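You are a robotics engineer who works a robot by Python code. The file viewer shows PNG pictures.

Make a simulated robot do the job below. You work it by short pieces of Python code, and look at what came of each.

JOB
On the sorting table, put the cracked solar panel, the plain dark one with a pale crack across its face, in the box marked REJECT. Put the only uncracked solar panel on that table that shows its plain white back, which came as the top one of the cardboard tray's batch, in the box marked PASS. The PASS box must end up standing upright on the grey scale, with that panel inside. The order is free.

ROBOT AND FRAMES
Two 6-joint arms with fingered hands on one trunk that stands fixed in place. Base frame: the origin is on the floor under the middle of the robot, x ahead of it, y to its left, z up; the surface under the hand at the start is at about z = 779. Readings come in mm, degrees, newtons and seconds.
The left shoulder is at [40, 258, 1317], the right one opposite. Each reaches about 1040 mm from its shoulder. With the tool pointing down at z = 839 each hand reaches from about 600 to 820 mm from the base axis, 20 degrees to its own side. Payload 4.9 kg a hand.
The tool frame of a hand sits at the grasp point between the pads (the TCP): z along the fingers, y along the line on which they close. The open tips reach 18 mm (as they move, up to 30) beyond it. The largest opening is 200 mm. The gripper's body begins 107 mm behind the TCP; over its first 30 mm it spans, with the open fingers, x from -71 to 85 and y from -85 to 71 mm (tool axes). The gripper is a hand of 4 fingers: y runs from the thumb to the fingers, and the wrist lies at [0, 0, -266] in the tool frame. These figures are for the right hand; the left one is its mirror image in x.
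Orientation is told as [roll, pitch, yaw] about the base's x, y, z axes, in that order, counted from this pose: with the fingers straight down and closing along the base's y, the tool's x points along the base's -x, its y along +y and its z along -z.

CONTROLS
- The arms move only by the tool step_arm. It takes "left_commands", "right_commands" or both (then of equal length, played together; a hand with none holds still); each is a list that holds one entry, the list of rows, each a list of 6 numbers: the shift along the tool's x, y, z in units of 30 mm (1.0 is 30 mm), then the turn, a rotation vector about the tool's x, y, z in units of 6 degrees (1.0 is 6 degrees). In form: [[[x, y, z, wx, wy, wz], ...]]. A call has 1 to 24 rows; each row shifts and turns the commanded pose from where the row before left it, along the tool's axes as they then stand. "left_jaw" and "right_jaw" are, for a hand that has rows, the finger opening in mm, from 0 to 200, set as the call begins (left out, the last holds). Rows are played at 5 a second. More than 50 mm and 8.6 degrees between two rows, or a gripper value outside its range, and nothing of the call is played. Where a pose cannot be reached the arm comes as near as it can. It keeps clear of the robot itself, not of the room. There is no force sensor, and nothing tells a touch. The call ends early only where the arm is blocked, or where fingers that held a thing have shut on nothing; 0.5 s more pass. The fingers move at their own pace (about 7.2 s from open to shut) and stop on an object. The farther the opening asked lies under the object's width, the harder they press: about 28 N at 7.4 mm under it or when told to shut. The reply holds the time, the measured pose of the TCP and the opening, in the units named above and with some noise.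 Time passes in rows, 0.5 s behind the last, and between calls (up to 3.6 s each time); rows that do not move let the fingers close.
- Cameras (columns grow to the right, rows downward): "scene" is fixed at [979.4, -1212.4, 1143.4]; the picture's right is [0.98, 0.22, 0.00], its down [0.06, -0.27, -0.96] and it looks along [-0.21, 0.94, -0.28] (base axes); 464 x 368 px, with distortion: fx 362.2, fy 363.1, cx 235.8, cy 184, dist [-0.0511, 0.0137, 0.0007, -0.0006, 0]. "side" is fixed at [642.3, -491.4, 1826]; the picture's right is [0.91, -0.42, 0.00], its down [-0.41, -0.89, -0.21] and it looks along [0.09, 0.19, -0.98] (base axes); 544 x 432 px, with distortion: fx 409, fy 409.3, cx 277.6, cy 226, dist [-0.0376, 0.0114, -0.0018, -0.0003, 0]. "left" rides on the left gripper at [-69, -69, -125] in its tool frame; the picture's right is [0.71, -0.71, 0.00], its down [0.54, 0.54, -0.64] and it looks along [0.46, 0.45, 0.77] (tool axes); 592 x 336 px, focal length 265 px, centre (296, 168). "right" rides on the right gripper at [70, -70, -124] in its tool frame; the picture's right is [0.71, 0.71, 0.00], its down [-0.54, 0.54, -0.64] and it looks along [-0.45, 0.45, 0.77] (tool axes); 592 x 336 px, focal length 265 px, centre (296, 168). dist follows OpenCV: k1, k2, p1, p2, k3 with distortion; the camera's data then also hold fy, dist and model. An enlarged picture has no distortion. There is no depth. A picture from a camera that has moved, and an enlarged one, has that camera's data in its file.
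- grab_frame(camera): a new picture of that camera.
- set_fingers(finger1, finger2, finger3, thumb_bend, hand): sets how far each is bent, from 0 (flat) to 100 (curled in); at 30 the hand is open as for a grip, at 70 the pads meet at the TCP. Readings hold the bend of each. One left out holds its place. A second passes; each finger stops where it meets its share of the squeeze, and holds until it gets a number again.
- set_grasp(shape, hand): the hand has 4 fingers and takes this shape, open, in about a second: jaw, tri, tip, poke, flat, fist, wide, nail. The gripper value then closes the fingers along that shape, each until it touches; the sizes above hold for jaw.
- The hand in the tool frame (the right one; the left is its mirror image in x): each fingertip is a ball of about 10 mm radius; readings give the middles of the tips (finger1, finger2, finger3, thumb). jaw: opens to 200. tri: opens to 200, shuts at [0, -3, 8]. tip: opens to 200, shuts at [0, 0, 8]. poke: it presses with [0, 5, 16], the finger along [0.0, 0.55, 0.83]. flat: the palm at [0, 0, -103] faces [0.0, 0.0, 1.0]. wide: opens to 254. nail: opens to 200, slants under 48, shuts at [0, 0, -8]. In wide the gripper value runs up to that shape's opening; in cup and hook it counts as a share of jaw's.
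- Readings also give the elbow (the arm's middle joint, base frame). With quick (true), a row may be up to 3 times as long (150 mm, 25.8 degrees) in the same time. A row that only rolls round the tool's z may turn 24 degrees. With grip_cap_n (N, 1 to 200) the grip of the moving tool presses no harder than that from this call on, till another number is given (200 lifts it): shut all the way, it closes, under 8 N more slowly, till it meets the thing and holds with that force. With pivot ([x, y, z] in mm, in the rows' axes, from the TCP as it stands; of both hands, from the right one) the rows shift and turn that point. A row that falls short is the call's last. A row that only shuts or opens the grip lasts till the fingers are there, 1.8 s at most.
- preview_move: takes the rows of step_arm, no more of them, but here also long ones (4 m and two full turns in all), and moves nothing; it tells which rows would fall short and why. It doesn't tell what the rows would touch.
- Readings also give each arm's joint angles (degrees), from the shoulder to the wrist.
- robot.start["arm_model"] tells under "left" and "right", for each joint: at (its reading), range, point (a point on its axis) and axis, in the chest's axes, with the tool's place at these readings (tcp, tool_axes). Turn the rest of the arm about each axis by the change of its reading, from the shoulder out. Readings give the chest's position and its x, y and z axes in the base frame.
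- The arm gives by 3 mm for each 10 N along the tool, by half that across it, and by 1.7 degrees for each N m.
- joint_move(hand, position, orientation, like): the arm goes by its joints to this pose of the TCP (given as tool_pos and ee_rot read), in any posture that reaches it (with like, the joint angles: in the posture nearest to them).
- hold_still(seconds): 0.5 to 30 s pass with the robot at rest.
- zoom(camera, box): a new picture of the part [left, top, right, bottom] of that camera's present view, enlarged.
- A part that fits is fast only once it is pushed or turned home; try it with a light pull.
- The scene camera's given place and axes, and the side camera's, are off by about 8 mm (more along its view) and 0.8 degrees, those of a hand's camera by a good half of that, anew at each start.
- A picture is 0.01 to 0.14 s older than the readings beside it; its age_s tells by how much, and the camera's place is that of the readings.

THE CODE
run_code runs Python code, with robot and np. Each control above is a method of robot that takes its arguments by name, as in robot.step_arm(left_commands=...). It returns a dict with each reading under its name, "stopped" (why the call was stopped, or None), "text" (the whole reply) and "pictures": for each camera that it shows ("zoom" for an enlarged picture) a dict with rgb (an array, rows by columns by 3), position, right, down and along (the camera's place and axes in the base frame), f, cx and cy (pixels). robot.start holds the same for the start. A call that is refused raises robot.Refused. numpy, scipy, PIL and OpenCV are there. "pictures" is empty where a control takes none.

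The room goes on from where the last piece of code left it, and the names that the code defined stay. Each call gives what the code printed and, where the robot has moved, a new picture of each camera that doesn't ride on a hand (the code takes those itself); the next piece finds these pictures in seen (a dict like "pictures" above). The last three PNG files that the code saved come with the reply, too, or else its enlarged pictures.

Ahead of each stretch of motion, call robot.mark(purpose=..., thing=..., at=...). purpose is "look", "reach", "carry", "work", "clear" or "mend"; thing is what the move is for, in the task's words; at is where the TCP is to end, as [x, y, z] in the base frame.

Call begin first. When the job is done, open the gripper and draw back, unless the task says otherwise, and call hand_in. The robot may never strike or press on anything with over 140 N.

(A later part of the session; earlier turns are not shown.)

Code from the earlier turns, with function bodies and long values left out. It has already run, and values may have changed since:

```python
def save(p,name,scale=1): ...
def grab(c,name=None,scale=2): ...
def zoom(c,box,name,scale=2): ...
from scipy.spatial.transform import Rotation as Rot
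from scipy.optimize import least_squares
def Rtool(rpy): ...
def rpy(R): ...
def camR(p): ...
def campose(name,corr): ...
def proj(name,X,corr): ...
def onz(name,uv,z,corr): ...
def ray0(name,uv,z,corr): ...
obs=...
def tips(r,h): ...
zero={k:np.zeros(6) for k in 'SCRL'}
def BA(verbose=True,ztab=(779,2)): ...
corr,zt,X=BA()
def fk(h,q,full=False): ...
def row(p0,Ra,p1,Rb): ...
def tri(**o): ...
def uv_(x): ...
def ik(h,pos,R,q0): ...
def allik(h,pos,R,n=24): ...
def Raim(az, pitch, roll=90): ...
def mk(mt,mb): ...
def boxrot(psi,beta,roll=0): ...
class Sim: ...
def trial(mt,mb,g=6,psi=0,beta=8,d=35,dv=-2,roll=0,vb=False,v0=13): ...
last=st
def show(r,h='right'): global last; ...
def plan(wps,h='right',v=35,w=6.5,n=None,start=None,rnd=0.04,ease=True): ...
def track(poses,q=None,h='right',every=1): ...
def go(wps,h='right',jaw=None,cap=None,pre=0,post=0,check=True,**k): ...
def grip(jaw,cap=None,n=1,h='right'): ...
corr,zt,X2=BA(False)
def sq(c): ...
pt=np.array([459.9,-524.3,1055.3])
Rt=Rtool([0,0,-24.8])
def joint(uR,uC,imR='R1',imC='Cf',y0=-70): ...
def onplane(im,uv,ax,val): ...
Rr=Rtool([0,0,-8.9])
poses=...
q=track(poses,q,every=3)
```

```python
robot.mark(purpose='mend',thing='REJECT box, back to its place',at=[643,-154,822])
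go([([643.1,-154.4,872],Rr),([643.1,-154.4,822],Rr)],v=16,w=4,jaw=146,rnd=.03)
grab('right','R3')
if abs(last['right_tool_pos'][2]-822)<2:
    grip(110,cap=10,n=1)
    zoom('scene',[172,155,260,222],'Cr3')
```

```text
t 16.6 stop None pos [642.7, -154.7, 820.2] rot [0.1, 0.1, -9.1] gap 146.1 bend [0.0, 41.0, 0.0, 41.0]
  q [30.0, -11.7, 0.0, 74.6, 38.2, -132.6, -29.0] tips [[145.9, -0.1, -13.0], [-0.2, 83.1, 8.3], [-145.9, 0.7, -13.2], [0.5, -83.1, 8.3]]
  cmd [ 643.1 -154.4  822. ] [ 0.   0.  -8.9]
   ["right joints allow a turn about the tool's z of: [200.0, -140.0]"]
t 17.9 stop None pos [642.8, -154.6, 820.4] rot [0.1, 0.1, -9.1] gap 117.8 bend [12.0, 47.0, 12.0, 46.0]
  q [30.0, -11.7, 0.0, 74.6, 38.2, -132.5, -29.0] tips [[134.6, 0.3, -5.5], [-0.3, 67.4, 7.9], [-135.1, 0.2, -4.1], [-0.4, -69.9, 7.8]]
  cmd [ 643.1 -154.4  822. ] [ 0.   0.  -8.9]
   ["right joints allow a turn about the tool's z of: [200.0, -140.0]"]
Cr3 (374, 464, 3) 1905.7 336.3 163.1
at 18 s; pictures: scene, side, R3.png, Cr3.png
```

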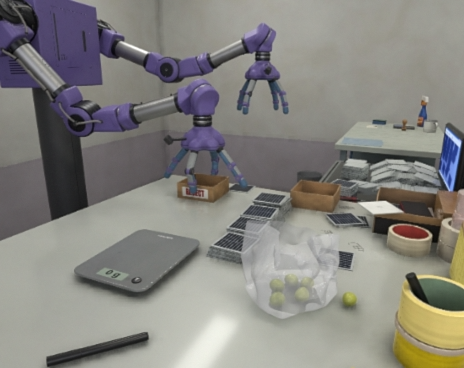

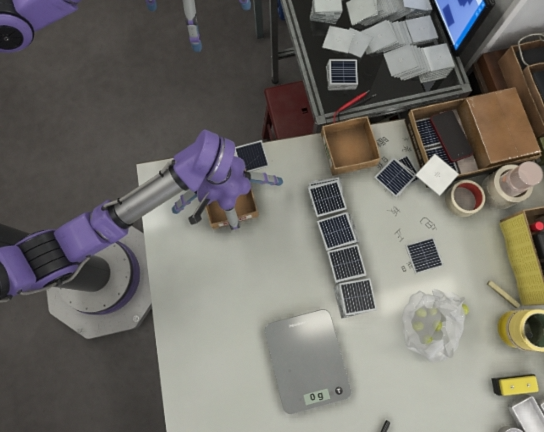

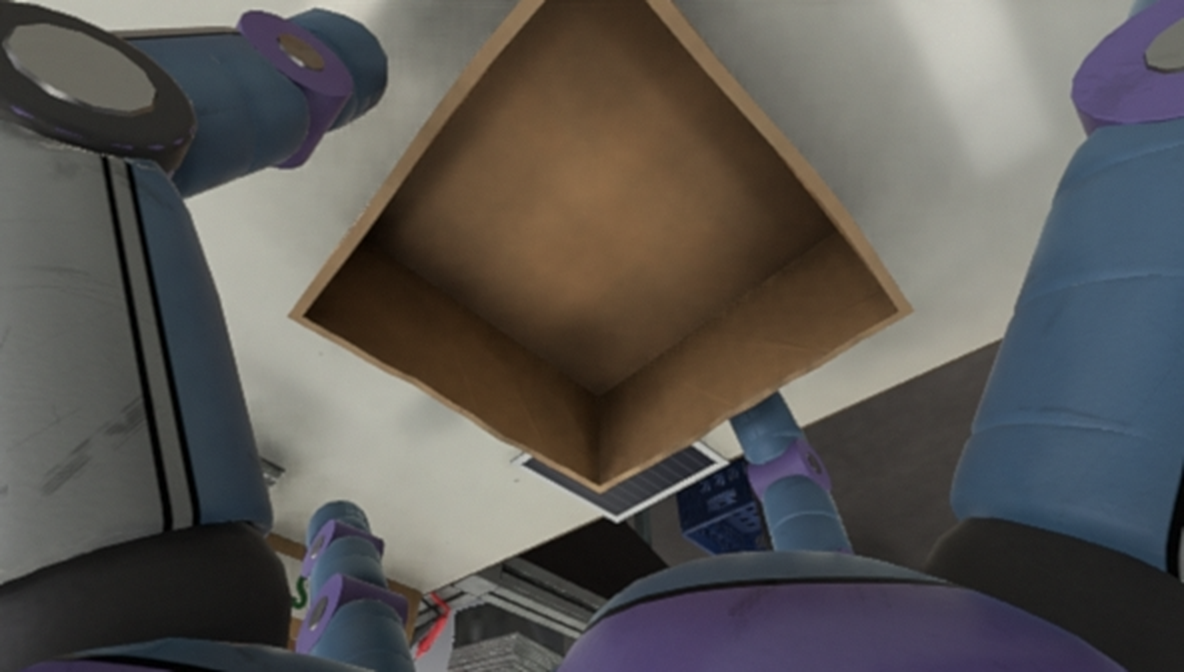

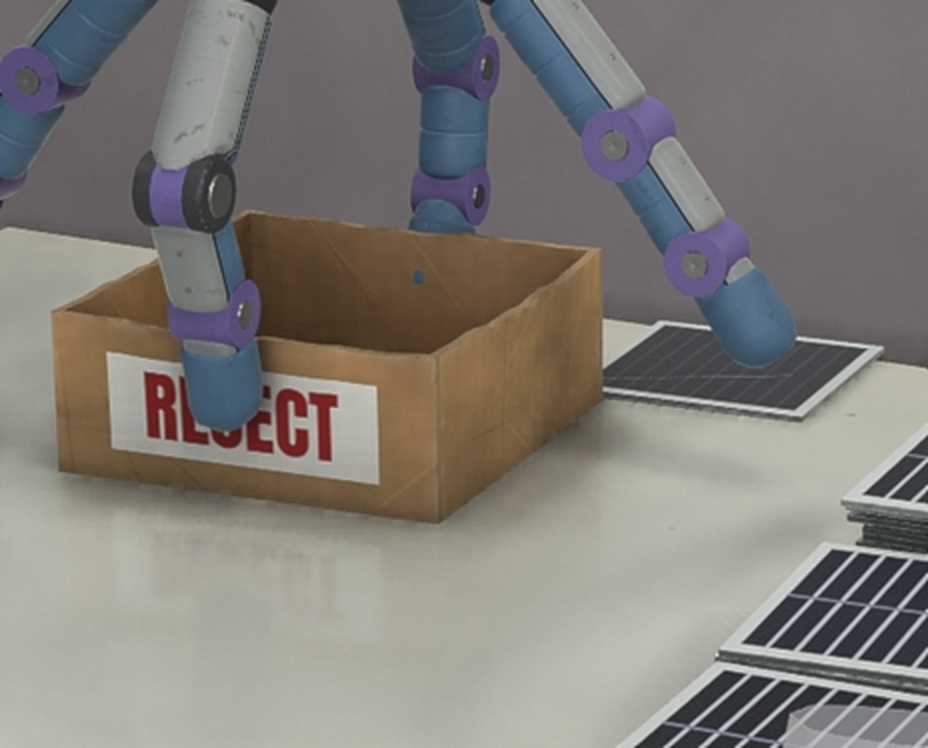

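```python
print(last['text'])
robot.mark(purpose='mend',thing='REJECT box, back to its place',at=[646,-294,822])
go([([643,-165,842],Rr),([645.9,-293.7,842],Rtool([0,0,-17.5])),([645.9,-293.7,822.3],None)],v=18)
zoom('scene',[140,160,240,240],'Cr4');grab('right','R4')
```

```text
time: 17.9
left_tool_pos: [765.2, 236.3, 1023.9]
left_ee_rot: [-0.1, 0.0, -24.8]
left_finger_gap: 199.7
left_shape: jaw
left_bend: [30.0, 30.0, 30.0, 30.0]
left_fingertips: [[-109.9, 0.3, 8.3], [-0.2, 109.8, 7.7], [110.3, 0.2, 7.6], [-0.5, -109.9, 8.2]]
left_joint angles: [61.8, -1.8, 0.0, 50.4, 58.5, -147.1, 125.8]
left_elbow: [385.8, 245.2, 1168.0]
right_tool_pos: [642.8, -154.6, 820.4]
right_ee_rot: [0.1, 0.1, -9.1]
right_finger_gap: 117.8
right_shape: nail
right_bend: [12.0, 47.0, 12.0, 46.0]
right_fingertips: [[134.6, 0.3, -5.5], [-0.3, 67.4, 7.9], [-135.1, 0.2, -4.1], [-0.4, -69.9, 7.8]]
right_joint angles: [30.0, -11.7, 0.0, 74.6, 38.2, -132.5, -29.0]
right_elbow: [250.4, -184.2, 1017.9]
right joints allow a turn about the tool's z of: [200.0, -140.0]
chest position: [0.2, 0.9, 1316.7]
chest axes: [[1.0, 0.0, 0.0], [0.0, 1.0, 0.0], [0.0, 0.0, 1.0]]
t 20.7 stop None pos [644.3, -293.4, 822.9] rot [-0.1, 0.2, -17.4] gap 117.4 bend [26.0, 47.0, 17.0, 46.0]
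  q [30.0, 4.1, 0.0, 75.8, 53.7, -134.5, -23.5] tips [[115.6, 0.2, 5.8], [-0.3, 67.4, 7.9], [-126.6, 0.4, 2.1], [-0.4, -69.9, 7.8]]
  cmd [ 645.9 -293.7  822.3] [  0.    0.  -17.5]
   ["right joints allow a turn about the tool's z of: [190.0, -140.0]"]
Cr4 (374, 464, 3) 1673.9 444.3 112.9
at 21 s; pictures: scene, side, Cr4.png, R4.png
```

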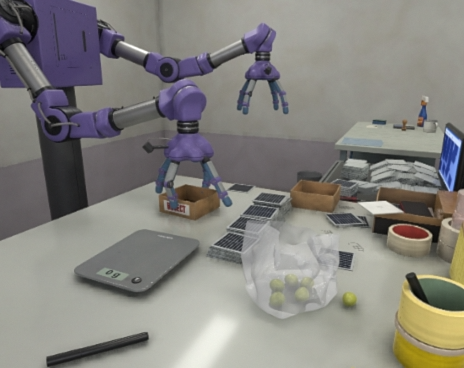

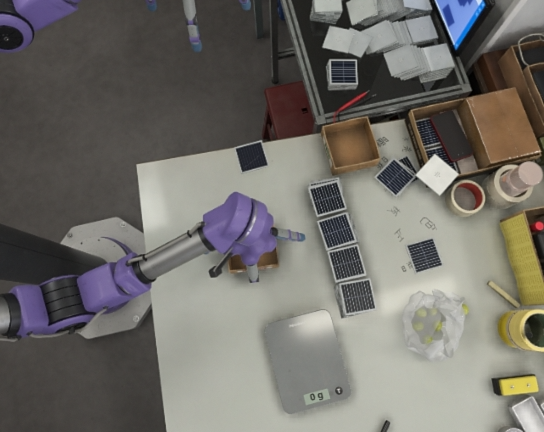

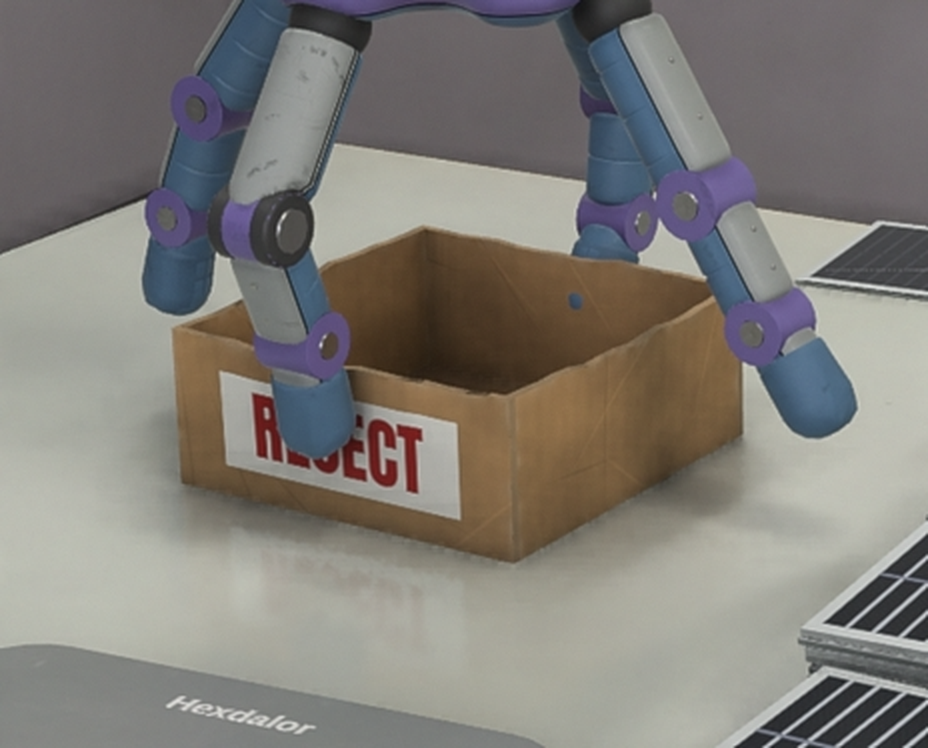

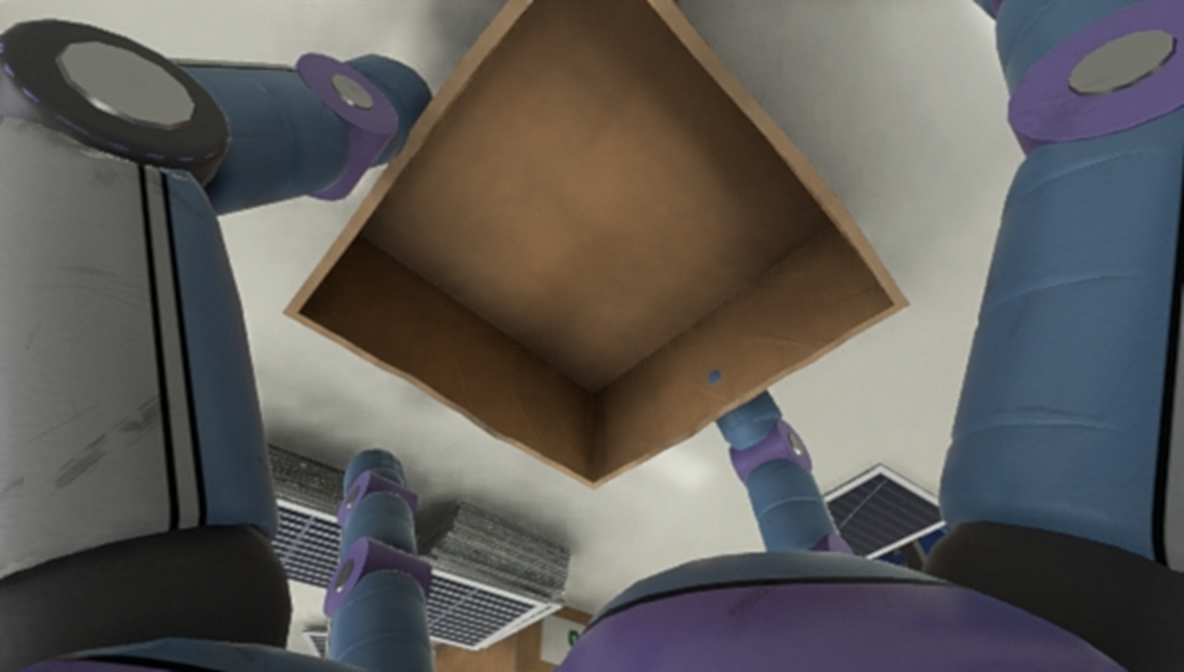

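```python
robot.mark(purpose='mend',thing='REJECT box, back to its place',at=[646,-294,820])
go([([646.4,-293.7,819.6],None)],n=1)
robot.mark(purpose='clear',thing='REJECT box',at=[646,-294,866])
grip(140)
go([([646.4,-293.7,866],None)],v=25,n=3)
Pc=np.array([745.4,-66.8]);Rc_=Rtool([0,0,81.1])
robot.mark(purpose='reach',thing='cracked solar panel',at=[745,-67,796])
go([([700,-170,872],Rtool([0,0,40])),([*Pc,850],Rc_),([*Pc,822],Rc_)],v=25,w=7,jaw=92)
grab('right','R5');zoom('scene',[195,150,285,222],'Cc5');zoom('right',[180,40,420,230],'Rc5')
```

```text
t 21.1 stop None pos [646.7, -295.3, 822.1] rot [-0.2, 0.1, -17.4] gap 117.3 bend [26.0, 47.0, 17.0, 46.0]
  q [30.1, 4.0, 0.0, 75.5, 53.3, -134.1, -23.8] tips [[115.6, 0.2, 5.8], [-0.3, 67.4, 7.9], [-126.6, 0.4, 2.1], [-0.4, -69.9, 7.8]]
  cmd [ 646.4 -293.7  819.6] [  0.    0.  -17.5]
   ["right joints allow a turn about the tool's z of: [190.0, -140.0]"]
t 22.4 stop None pos [646.8, -293.6, 821.0] rot [-0.2, 0.1, -17.4] gap 141.0 bend [0.0, 42.0, 0.0, 42.0]
  q [30.0, 4.0, 0.0, 75.5, 53.2, -133.9, -23.9] tips [[143.5, -0.4, -10.9], [-0.2, 79.4, 8.5], [-143.8, -0.3, -11.0], [-0.9, -80.4, 8.3]]
  cmd [ 646.4 -293.7  819.6] [  0.    0.  -17.5]
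   ["right joints allow a turn about the tool's z of: [190.0, -140.0]"]
t 23.5 stop None pos [646.2, -293.8, 865.7] rot [-0.1, 0.1, -17.5] gap 141.2 bend [0.0, 42.0, 0.0, 42.0]
  q [31.8, 4.3, 0.0, 79.6, 61.7, -145.1, -15.4] tips [[145.5, 0.2, -13.3], [-0.2, 79.4, 8.5], [-143.5, -0.1, -11.6], [-0.9, -80.4, 8.3]]
  cmd [ 646.4 -293.7  866. ] [  0.    0.  -17.5]
   ["right joints allow a turn about the tool's z of: [180.0, -150.0]"]
t 27.6 stop None pos [744.8, -66.4, 823.4] rot [-0.1, 0.1, 81.4] gap 92.8 bend [0.0, 52.0, 0.0, 51.0]
  q [58.1, -15.0, 0.0, 26.3, 24.2, -102.8, -125.9] tips [[145.5, 0.2, -13.3], [-0.4, 55.1, 7.9], [-145.9, -0.7, -13.6], [0.0, -55.6, 8.3]]
  cmd [745.4 -66.8 822. ] [ 0.   0.  81.1]
   ["right joints allow a turn about the tool's z of: [290.0, -40.0]"]
Cc5 (374, 464, 3) 1864.5 210.3 176.6
Rc5 (336, 592, 3) 468.7 288.9 226.4
at 28 s; pictures: scene, side, R5.png, Cc5.png, Rc5.png
```

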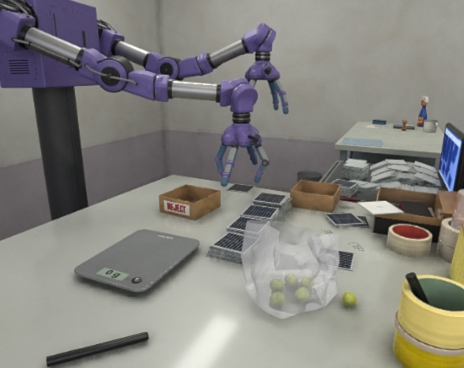

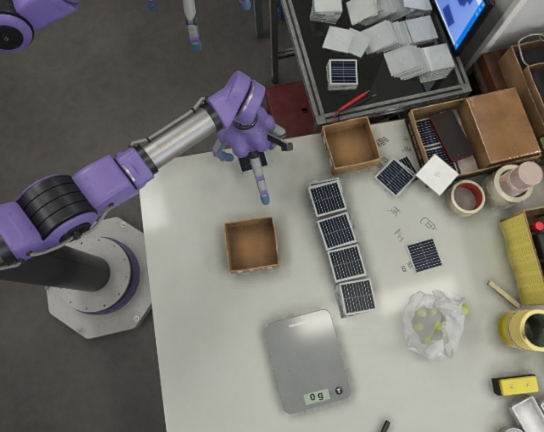

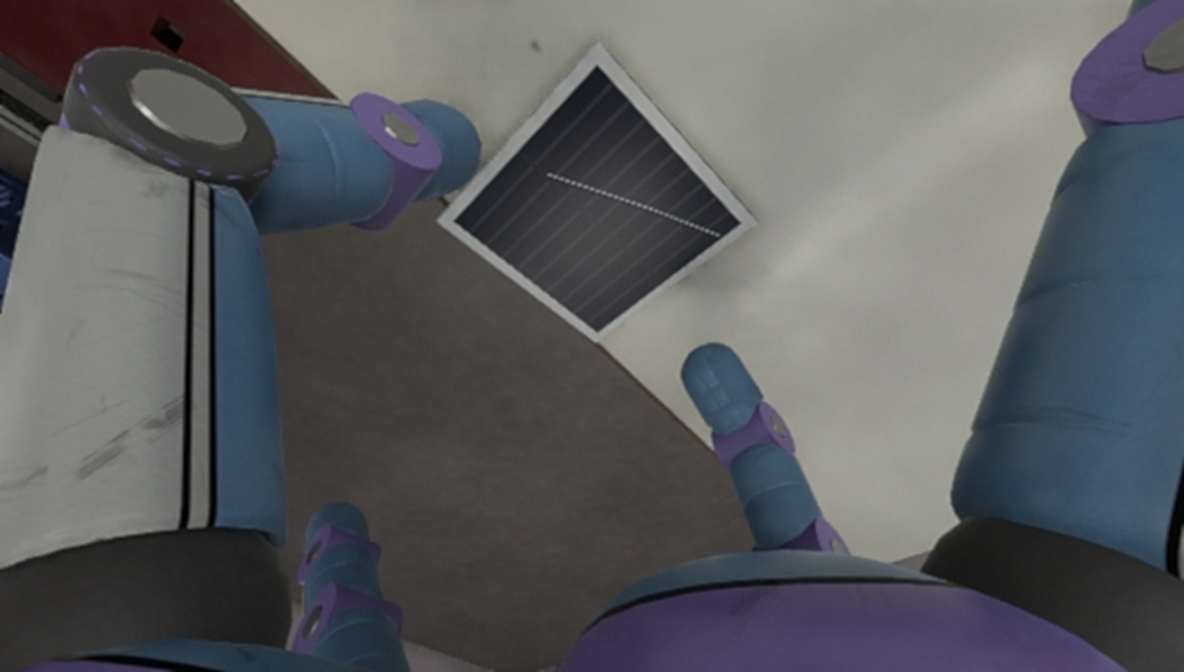

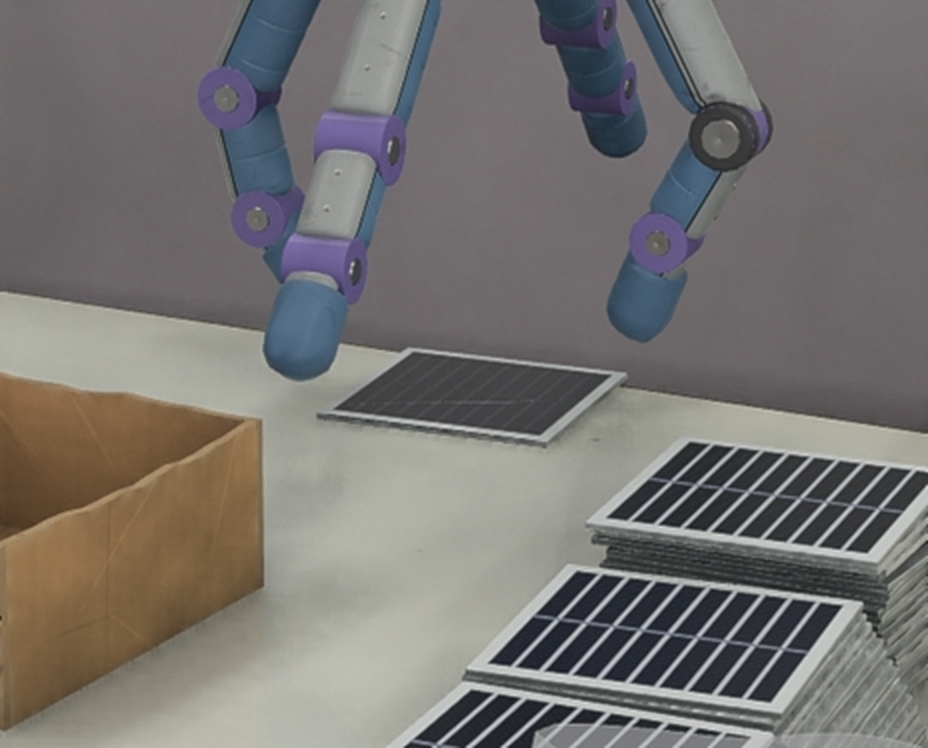

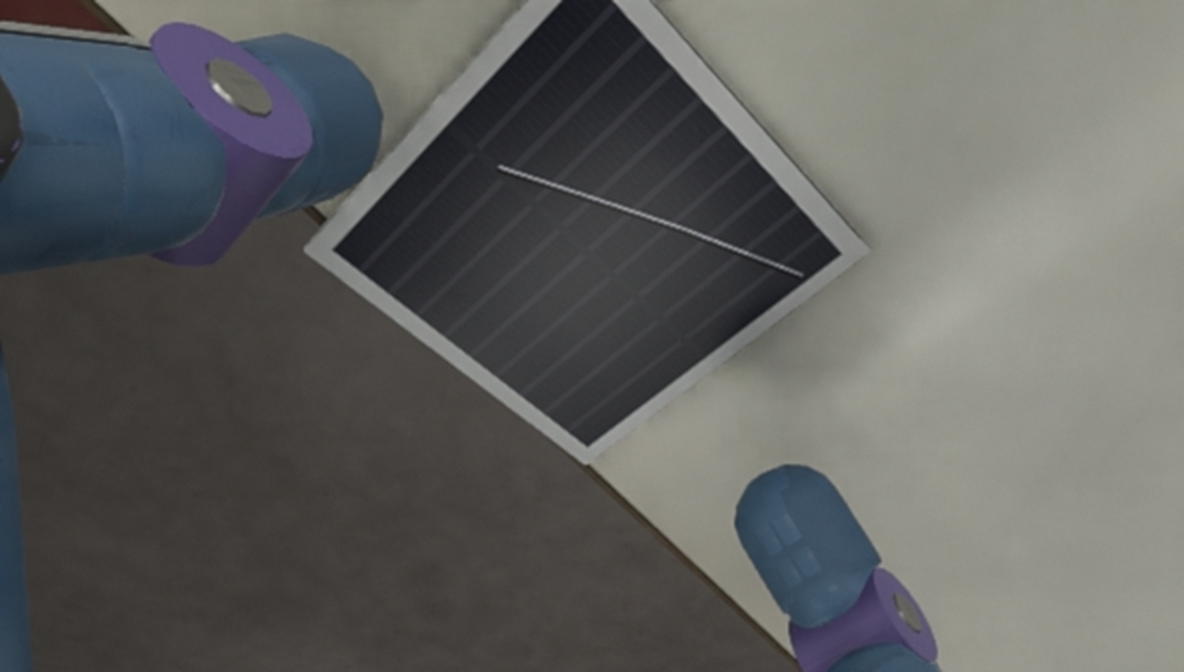

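```python
obs['n_c1'].update(R5=(436,222),Cc5=(628,373));obs['n_c2'].update(R5=(598,42),Cc5=(545,440));obs['n_c4'].update(R5=(596,342),Cc5=(407,348));obs['n_c3']=dict(R5=(757,221),Cc5=(317,414));obs['T_s1']['R5']=(535,45)
corr,zt,X2=BA(False);X.update(X2)
print({k:np.round(v,2).tolist() for k,v in corr.items()},zt)
for n in X2:
    if n[:3]=='n_c' or n[0] in 'wp' or n[:3]=='T_s': print(n,X[n],{im:np.round(proj(im,X[n],corr)-uv,1).tolist() for im,uv in obs[n].items()})
print(sq([X['n_c%d'%i] for i in (1,2,3,4)]))
print([proj('R5',x,corr) for x in tips(last,'right')],[proj('Cc5',x,corr) for x in tips(last,'right')])
def tilt(R,az,deg):
    # lean the fingers' direction toward azimuth az
    a=np.radians(az);return Rot.from_rotvec(np.radians(deg)*np.array([np.sin(a),-np.cos(a),0])).as_matrix()@R
for a,b in [(0,0),(2,.4),(3,.5)]:
    Rg=tilt(tilt(Rc_,81.1,a),-8.9,b)
    rows,poses=plan([([*Pc,794],Rg)],v=10);print(robot.preview_move(right_commands=[rows])['text']);track(poses[-1:])
```

```text
{'S': [-5.26, -3.81, -7.28, 0.44, -0.46, -0.05], 'C': [8.07, -2.41, -11.97, -0.54, 0.05, -0.13], 'R': [-1.68, 8.04, 4.71, -0.33, -0.3, 0.18], 'L': [-1.23, 0.53, 2.1, -0.05, -0.13, 0.01]} 778.3552295622801
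w1 [1100.1 -313.5  841.8] {'Sw': [-1.0, -0.3], 'Cw': [0.2, 0.4], 'Rp': [-1.3, 1.0]}
w2 [1173.7 -284.8  842.2] {'Sw': [1.3, -0.8], 'Cw': [-1.4, 0.3], 'Rp': [-0.2, -0.4]}
w3 [1203.  -358.7  842.1] {'Sw': [0.2, 0.1], 'Cw': [0.0, -0.4], 'Rp': [0.2, -0.8]}
w4 [1128.9 -387.7  842.3] {'Sw': [-0.9, 0.7], 'Cw': [0.6, 0.5], 'Rp': [0.6, 3.0]}
p1 [948.6 -85.9 828. ] {'Sp': [0.7, -0.5], 'Cp': [-1.0, 0.3]}
p2 [1070.6 -111.2  828.3] {'Sp': [0.2, -0.1], 'Cp': [-0.2, 0.1]}
p3 [1044.7 -233.2  828.7] {'Sp': [-1.8, 0.3], 'Cp': [1.9, -1.0], 'Rp': [-1.1, -0.7]}
p4 [ 923.6 -208.3  828.3] {'Sp': [0.4, 0.7], 'Cp': [0.8, -0.9], 'Rp': [1.2, -1.2]}
T_s1 [793.3 -99.6 778.2] {'Sc': [0.5, -0.7], 'Cc': [-0.3, -0.9], 'Rc2': [0.0, -0.5], 'R5': [0.3, 0.1]}
T_s2 [ 761.7 -214.8  778.2] {'Sc': [0.5, -0.1], 'Cc': [-0.1, -0.6], 'R2': [0.7, -0.3]}
n_c1 [791.9 -32.  780.3] {'Rc2': [-0.8, 0.3], 'Cr2': [-0.4, 1.2], 'R5': [-0.2, 0.7], 'Cc5': [-0.9, -0.3]}
n_c2 [ 779.4 -111.3  780.5] {'Rc2': [-0.5, 0.7], 'Cr2': [-1.3, 0.4], 'R5': [0.9, 0.2], 'Cc5': [0.9, 0.4]}
n_c4 [712.9 -19.8 780.1] {'Rc2': [-0.5, -0.1], 'Cr2': [-0.2, 0.7], 'R5': [0.2, 1.8], 'Cc5': [0.1, -0.2]}
n_c3 [701.1 -99.  779.8] {'R5': [0.2, 0.2], 'Cc5': [0.3, 0.2]}
(array([746.3, -65.5, 780.2]), np.float64(-8.783444022303948))
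[array([1332.1, -234.7]), array([713.1, 373.2]), array([339.7, 525.9]), array([448.8, 150.1])] [array([294.1, 345.5]), array([316.1, 273.9]), array([614.4, 132.6]), array([630.7, 309. ])]
every row is in reach
right fingertips at the last pose, as now bent (base frame): [[723.0, -211.0, 807.0], [691.0, -58.0, 786.0], [768.0, 78.0, 808.0], [800.0, -75.0, 786.0]]
0 [745.4 -66.8 794. ] [ 0.   0.  81.1] [  64.8  -14.4    0.     9.7   20.1  -89.6 -130.1] 0.9
every row is in reach
right fingertips at the last pose, as now bent (base frame): [[723.0, -211.0, 802.0], [691.0, -58.0, 786.0], [768.0, 77.0, 813.0], [801.0, -75.0, 787.0]]
0 [745.4 -66.8 794. ] [-0.4 -2.  81.1] [  58.6  -14.     0.    21.3   23.2  -95.3 -129.5] 0.0
every row is in reach
right fingertips at the last pose, as now bent (base frame): [[723.0, -211.0, 800.0], [691.0, -58.0, 786.0], [768.0, 77.0, 816.0], [801.0, -75.0, 787.0]]
0 [745.4 -66.8 794. ] [-0.5 -3.  81.1] [  57.1  -13.7    0.    24.    24.4  -96.3 -129.7] 0.0
at 28 s; pictures: scene, side
```

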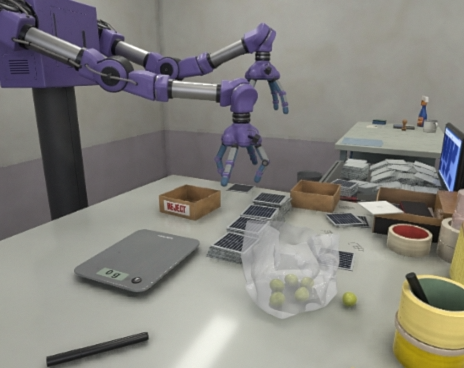

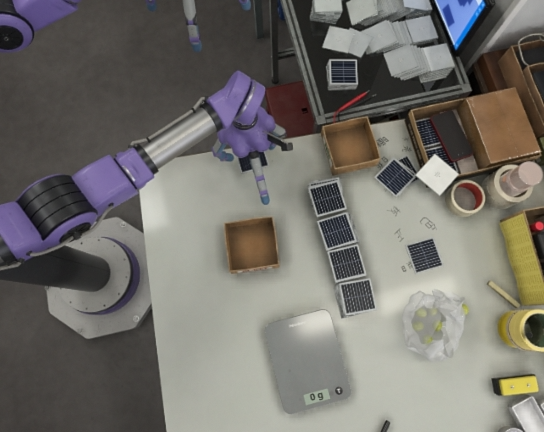

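```python
Pc=np.array([746.2,-66.0]);Rg=tilt(tilt(Rc_,81.1,2),-8.9,.2)
robot.mark(purpose='reach',thing='cracked solar panel',at=[746,-66,794])
go([([*Pc,793.5],Rg)],v=8)
grip(60,cap=9)
grab('right','R6');zoom('scene',[200,155,277,216],'Cc6')
```

```text
t 29.3 stop None pos [745.5, -65.3, 797.6] rot [0.1, -1.9, 81.1] gap 93.0 bend [0.0, 52.0, 0.0, 52.0]
  q [59.9, -14.0, 0.0, 19.3, 23.4, -95.0, -129.3] tips [[145.5, 0.2, -13.3], [-0.1, 57.5, 8.3], [-145.9, -0.7, -13.6], [-0.2, -55.0, 7.8]]
  cmd [746.2 -66.  793.5] [-0.2 -2.  81.1]
   ["right joints allow a turn about the tool's z of: [300.0, -40.0]"]
t 31.0 stop None pos [746.2, -65.7, 793.0] rot [-0.3, -1.9, 81.1] gap 61.8 bend [20.0, 63.0, 22.0, 56.0]
  q [59.3, -14.0, 0.0, 20.0, 22.9, -94.7, -129.4] tips [[123.7, 0.4, 3.6], [-0.8, 30.7, 2.6], [-123.0, 0.1, 2.4], [-0.4, -30.7, -2.7]]
  cmd [746.2 -66.  793.5] [-0.2 -2.  81.1]
   ["right joints allow a turn about the tool's z of: [300.0, -40.0]"]
Cc6 (374, 464, 3) 2182.8 215.6 177.9
at 31 s; pictures: scene, side, R6.png, Cc6.png
```

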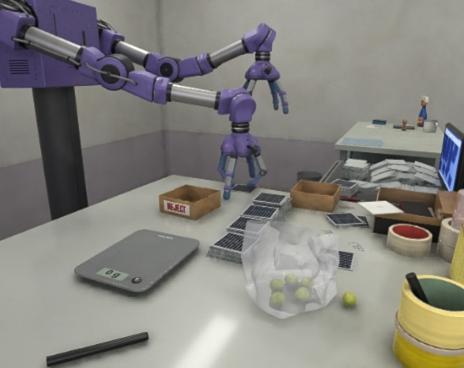

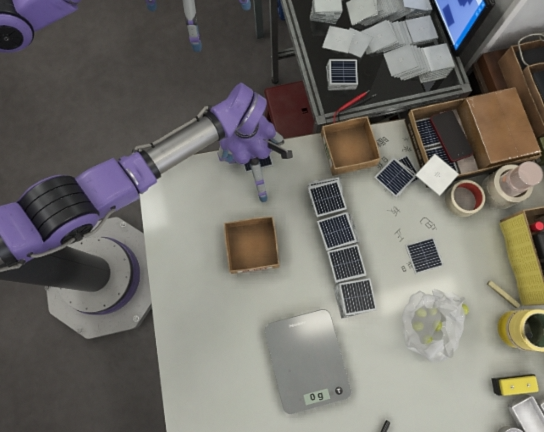

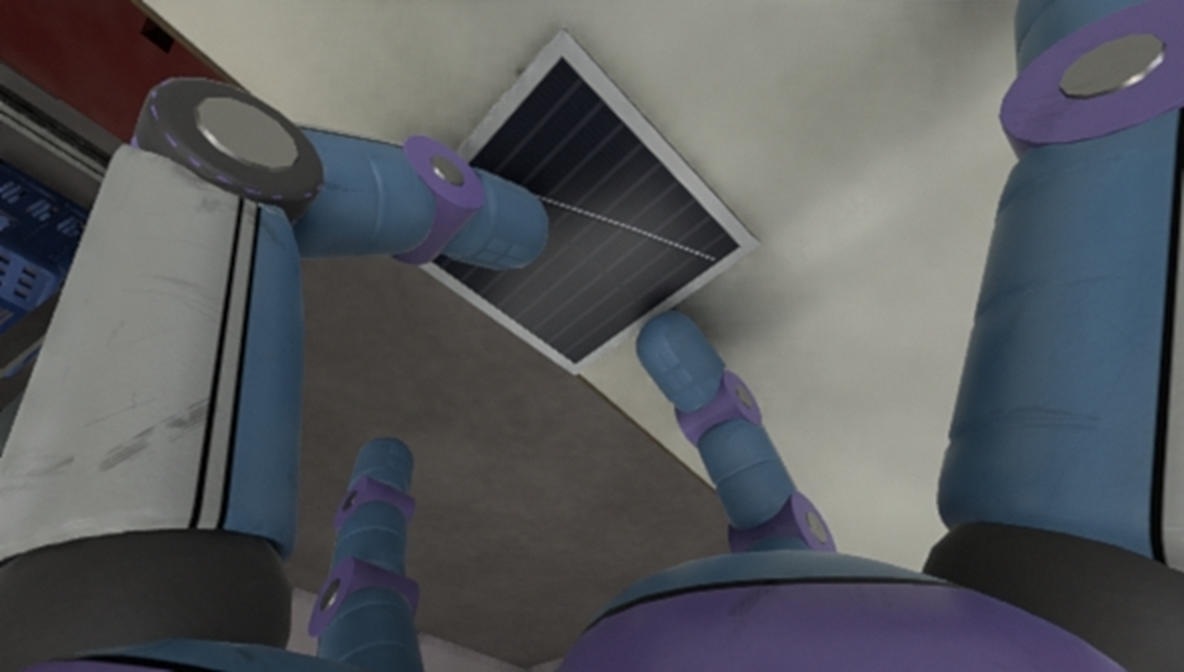

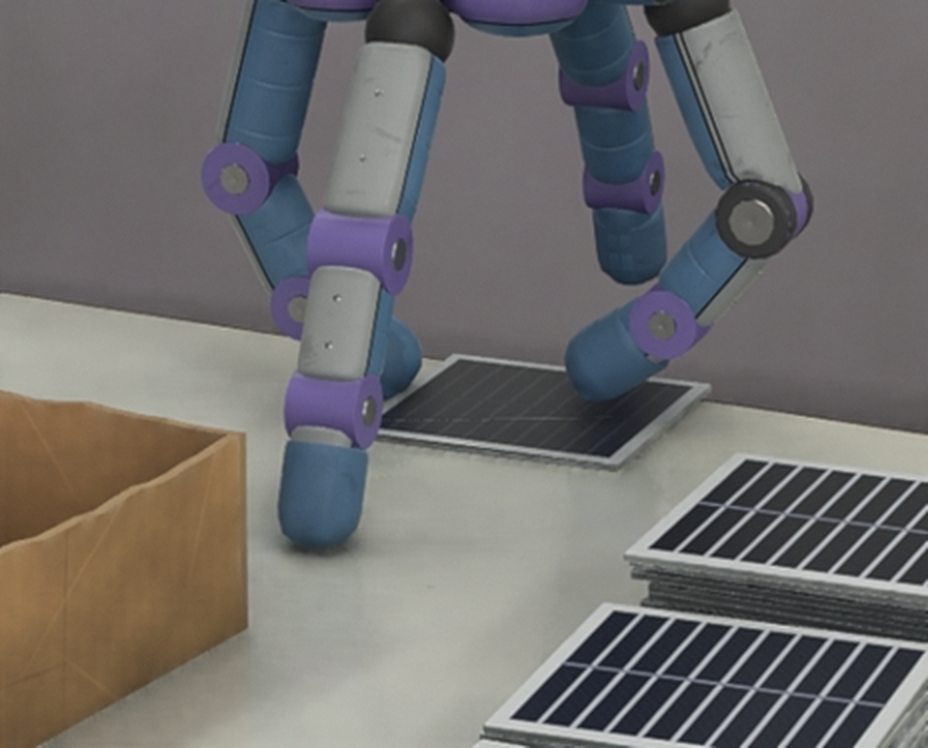

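```python
zoom('right',[290,130,390,200],'Rf6');zoom('right',[205,70,305,150],'Rt6')
c=[tri(Cc6=(711,384),Rt6=(0,0))[0] if False else onz('Cc6',(711,384),780.4,corr),tri(R6=(564,30),Cc6=(619,463))[0],onz('R6',(760,242),780.4,corr),tri(R6=(575,375),Cc6=(452,354))[0]]
print(c,sq(c));print(tips(last,'right'))
Rn=Rtool(last['right_ee_rot']);print([Rn.T@(x-np.array(last['right_tool_pos'])) for x in c])
print([proj('Cc6',x,corr) for x in tips(last,'right')],[proj('R6',x,corr) for x in tips(last,'right')])
```

```text
Rf6 (336, 592, 3) 1272.1 84.8 182.4
Rt6 (336, 592, 3) 1113.1 468.2 411.6
[array([803.5, -35. , 780.4]), array([ 790.2, -112.4,  780.3]), array([ 712.8, -100.7,  780.4]), array([724.4, -21.7, 780. ])] (array([757.7, -67.4, 780.3]), np.float64(-9.061841813358305))
[[ 726.7 -187.7  785.3]
 [ 716.   -60.1  790.3]
 [ 765.1   55.8  794.7]
 [ 776.6  -70.1  795.9]]
[array([-38.8, -51.8,  14.2]), array([ 39.8, -50.6,  11.7]), array([40.1, 27.6, 11.1]), array([-39.7,  28.5,  14.1])]
[array([321.3, 515.4]), array([394.5, 355.5]), array([636.5, 246.6]), array([596.8, 360.7])] [array([1067.8, -108.9]), array([663.1, 341.9]), array([378.9, 466.5]), array([511.2, 228.2])]
at 31 s; pictures: Rf6.png, Rt6.png
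```

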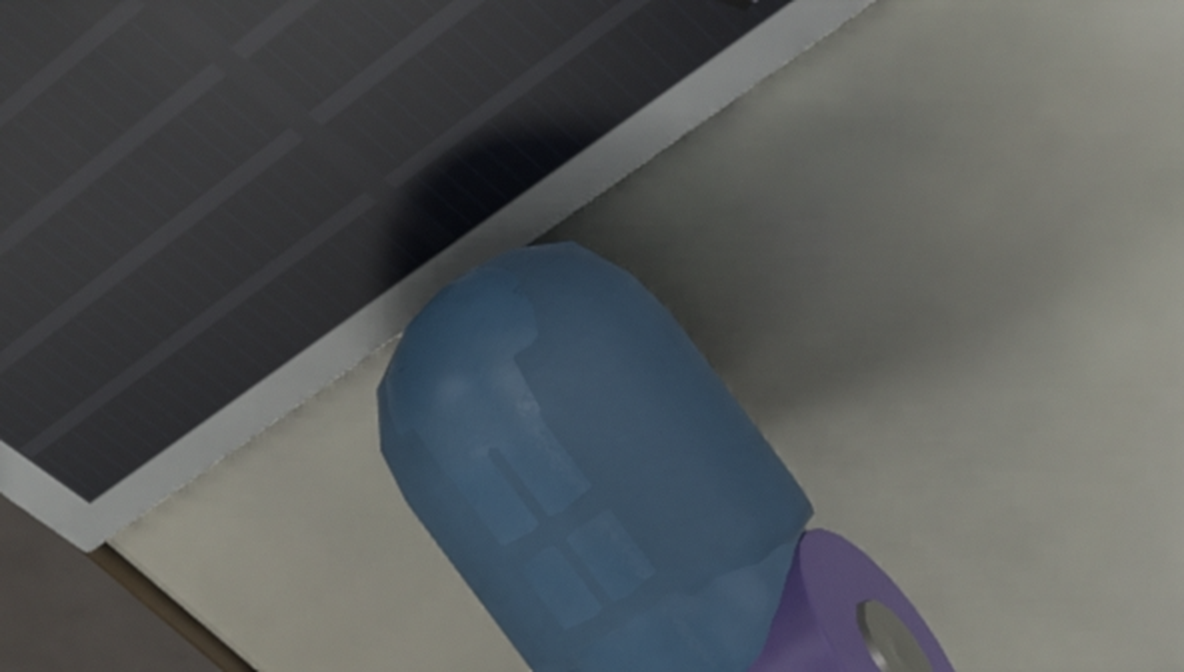

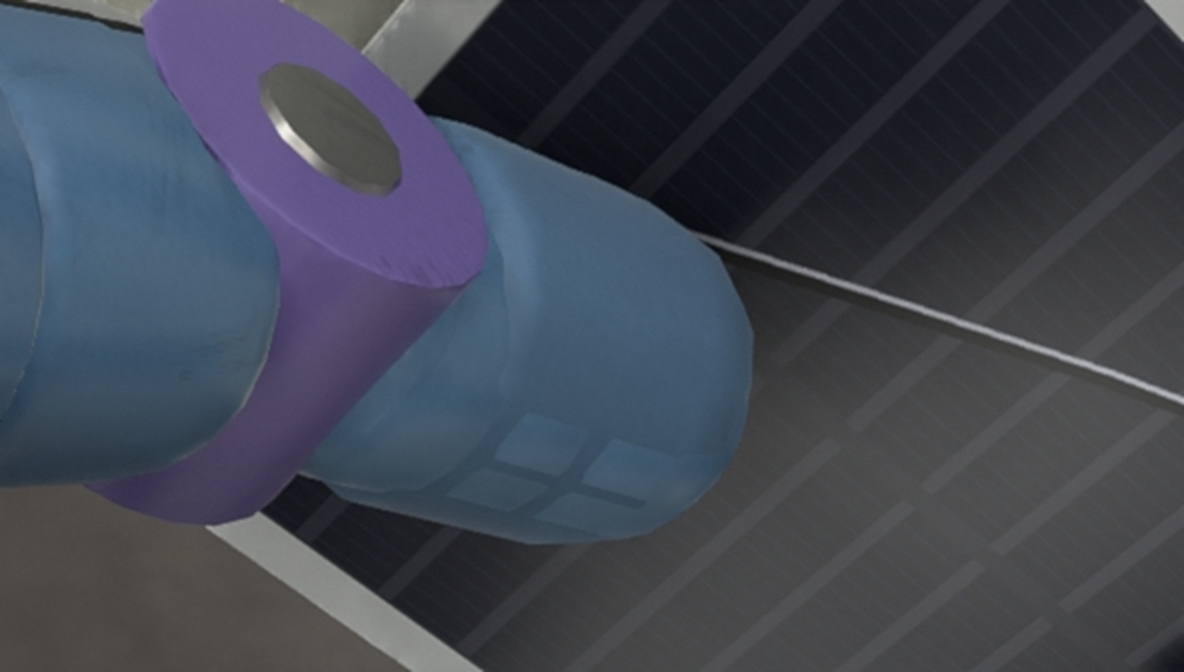

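```python
ec=np.array([np.cos(np.radians(-9)),np.sin(np.radians(-9))])
robot.mark(purpose='mend',thing='cracked solar panel, grip anew',at=[738,-65,791])
go([([*(Pc+2*ec),805],Rg)],n=2,jaw=98,post=5)
go([([*(Pc+2*ec),794],Rg)],n=3)
grab('right','R7a')
Rg0=tilt(Rc_,81.1,.5)
go([([*(Pc-8*ec),790.5],Rg0)],n=4,jaw=80,ease=False,post=1)
grab('right','R7');zoom('scene',[200,155,277,216],'Cc7')
```

```text
t 32.6 stop None pos [747.7, -68.0, 803.7] rot [-0.3, -1.9, 81.0] gap 97.4 bend [0.0, 50.0, 0.0, 51.0]
  q [59.0, -14.0, 0.0, 22.0, 24.0, -96.9, -128.7] tips [[145.8, 0.5, -13.2], [-0.7, 58.4, 8.4], [-142.5, -0.5, -10.7], [-0.1, -59.2, 9.5]]
  cmd [748.2 -66.3 805. ] [-0.2 -2.  81.1]
   ["right joints allow a turn about the tool's z of: [300.0, -40.0]"]
t 33.7 stop None pos [750.2, -67.6, 798.6] rot [-0.6, -1.9, 80.9] gap 99.2 bend [0.0, 50.0, 0.0, 50.0]
  q [61.7, -13.9, 0.0, 16.3, 22.4, -92.5, -130.0] tips [[145.8, 0.5, -13.2], [0.6, 59.0, 8.5], [-142.5, -0.5, -10.7], [0.2, -56.9, 7.0]]
  cmd [748.2 -66.3 794. ] [-0.2 -2.  81.1]
   ["right joints allow a turn about the tool's z of: [300.0, -40.0]"]
t 35.2 stop None pos [744.6, -64.6, 798.6] rot [-1.3, -0.5, 81.1] gap 69.7 bend [0.0, 56.0, 0.0, 54.0]
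  q [56.8, -14.8, 0.0, 24.8, 21.6, -97.4, -127.8] tips [[144.2, -0.3, -13.1], [0.4, 45.6, 6.7], [-143.9, 0.1, -12.5], [0.5, -47.7, 6.8]]
  cmd [738.3 -64.7 790.5] [ 0.  -0.5 81.1]
   ["right joints allow a turn about the tool's z of: [300.0, -40.0]"]
Cc7 (374, 464, 3) 2182.8 215.6 177.9
at 35 s; pictures: scene, side, R7a.png, R7.png, Cc7.png
```

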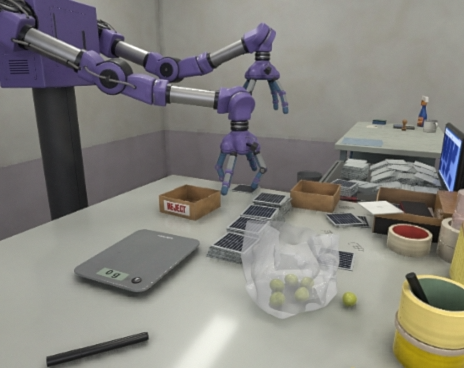

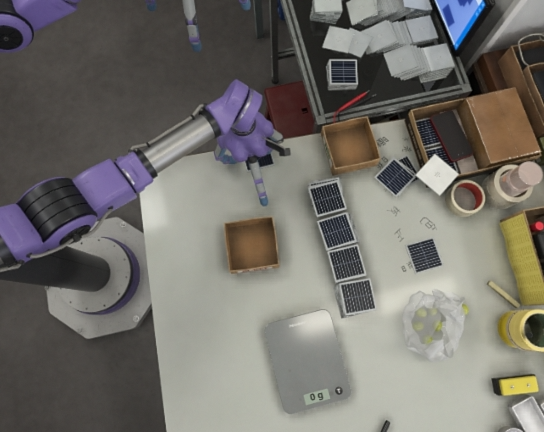

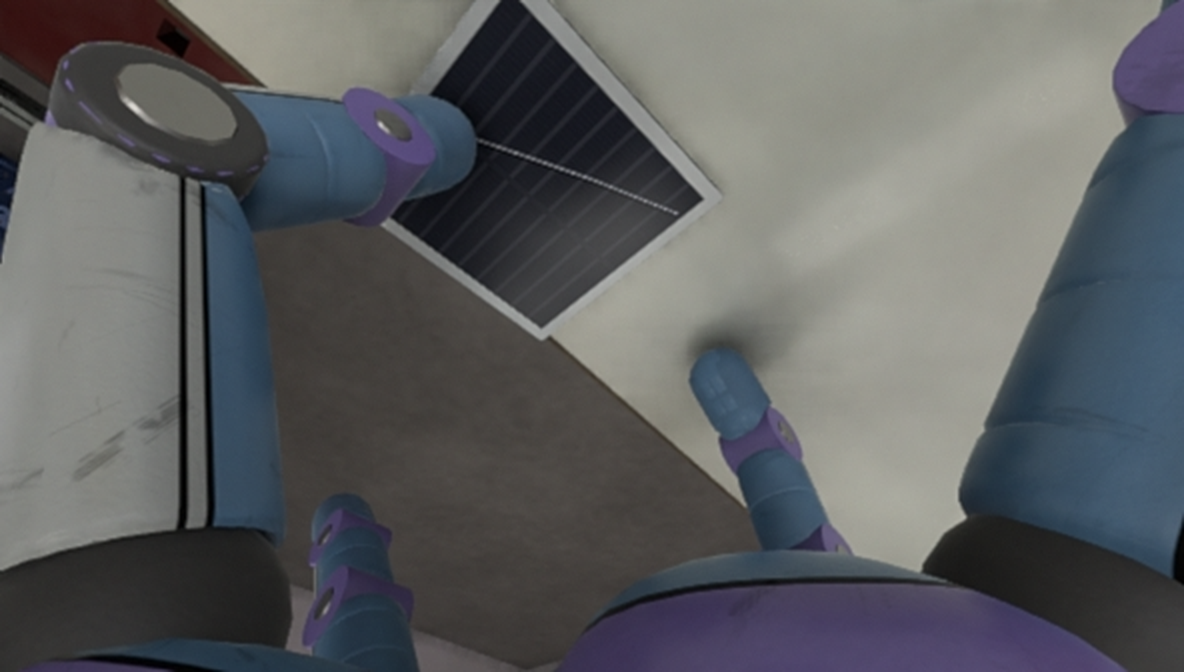

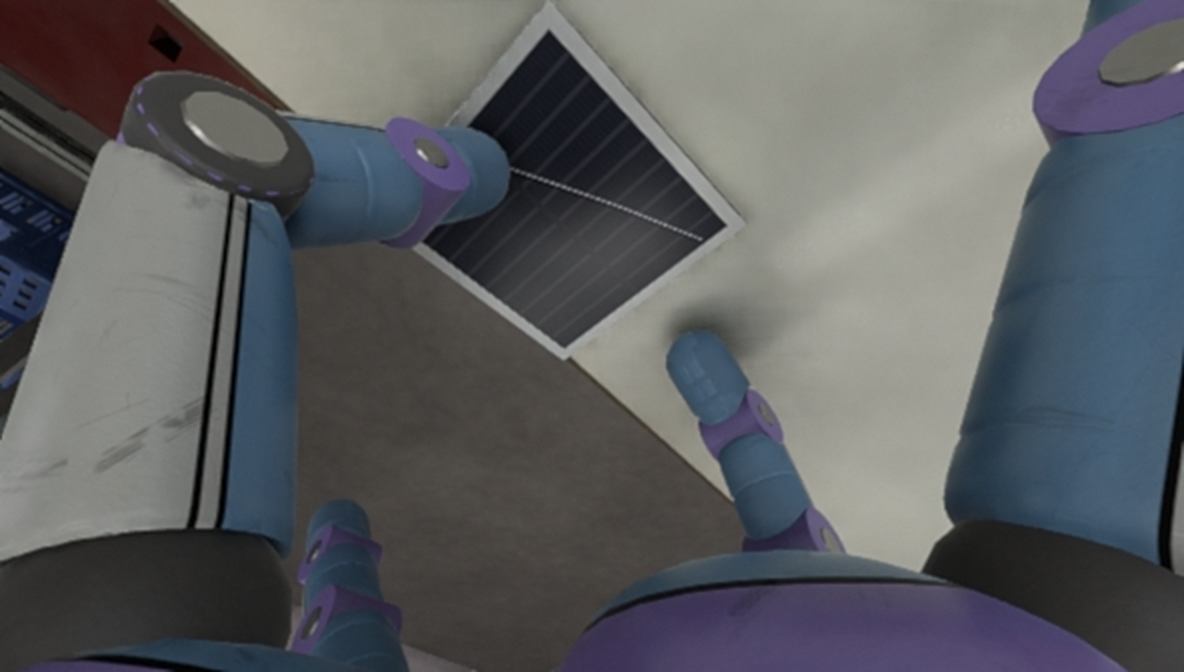

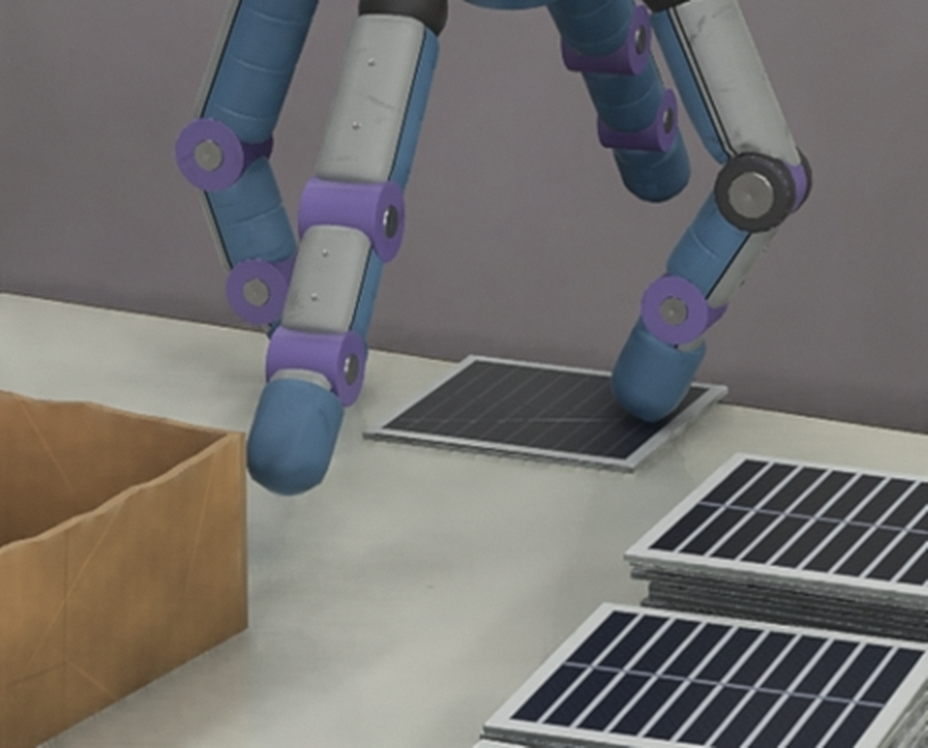

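```python
c=[onz('Cc7',(729,386),780.4,corr),tri(R7=(549,1),Cc7=(632,466))[0],tri(R7=(745,224),Cc7=(362,434))[0],tri(R7=(564,360),Cc7=(470,355))[0]]
print(c,sq(c));print(tips(last,'right'))
robot.mark(purpose='mend',thing='cracked solar panel, slide nearer',at=[708,-64,796])
go([([741,-65,796],Rc_),([706,-64,795.5],Rc_)],v=8)
grab('right','R8');zoom('scene',[190,155,267,216],'Cc8');print(tips(last,'right'))
```

```text
[array([808.8, -35.7, 780.4]), array([ 795.4, -114.4,  780.4]), array([ 716.6, -100.5,  779.2]), array([730.2, -22.8, 780.4])] (array([762.8, -68.3, 780.1]), np.float64(-9.731256535427097))
[[ 722.3 -207.2  810.4]
 [ 699.7  -57.9  790.9]
 [ 766.5   77.5  812.3]
 [ 791.8  -72.4  792.9]]
t 37.5 stop None pos [708.1, -63.6, 799.6] rot [-0.7, 0.0, 80.9] gap 79.4 bend [0.0, 54.0, 0.0, 54.0]
  q [44.9, -16.7, 0.0, 45.3, 23.9, -110.6, -123.4] tips [[146.1, 0.3, -13.5], [0.3, 49.4, 8.2], [-146.5, -0.2, -12.9], [-0.1, -47.3, 8.9]]
  cmd [706.  -64.  795.5] [ 0.   0.  81.1]
   ["right joints allow a turn about the tool's z of: [290.0, -40.0]"]
Cc8 (374, 464, 3) 2180.4 276.0 177.9
[[ 684.5 -207.8  813.1]
 [ 659.4  -56.1  790.8]
 [ 731.3   81.   812.5]
 [ 754.9  -71.   791.3]]
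at 38 s; pictures: scene, side, R8.png, Cc8.png
```

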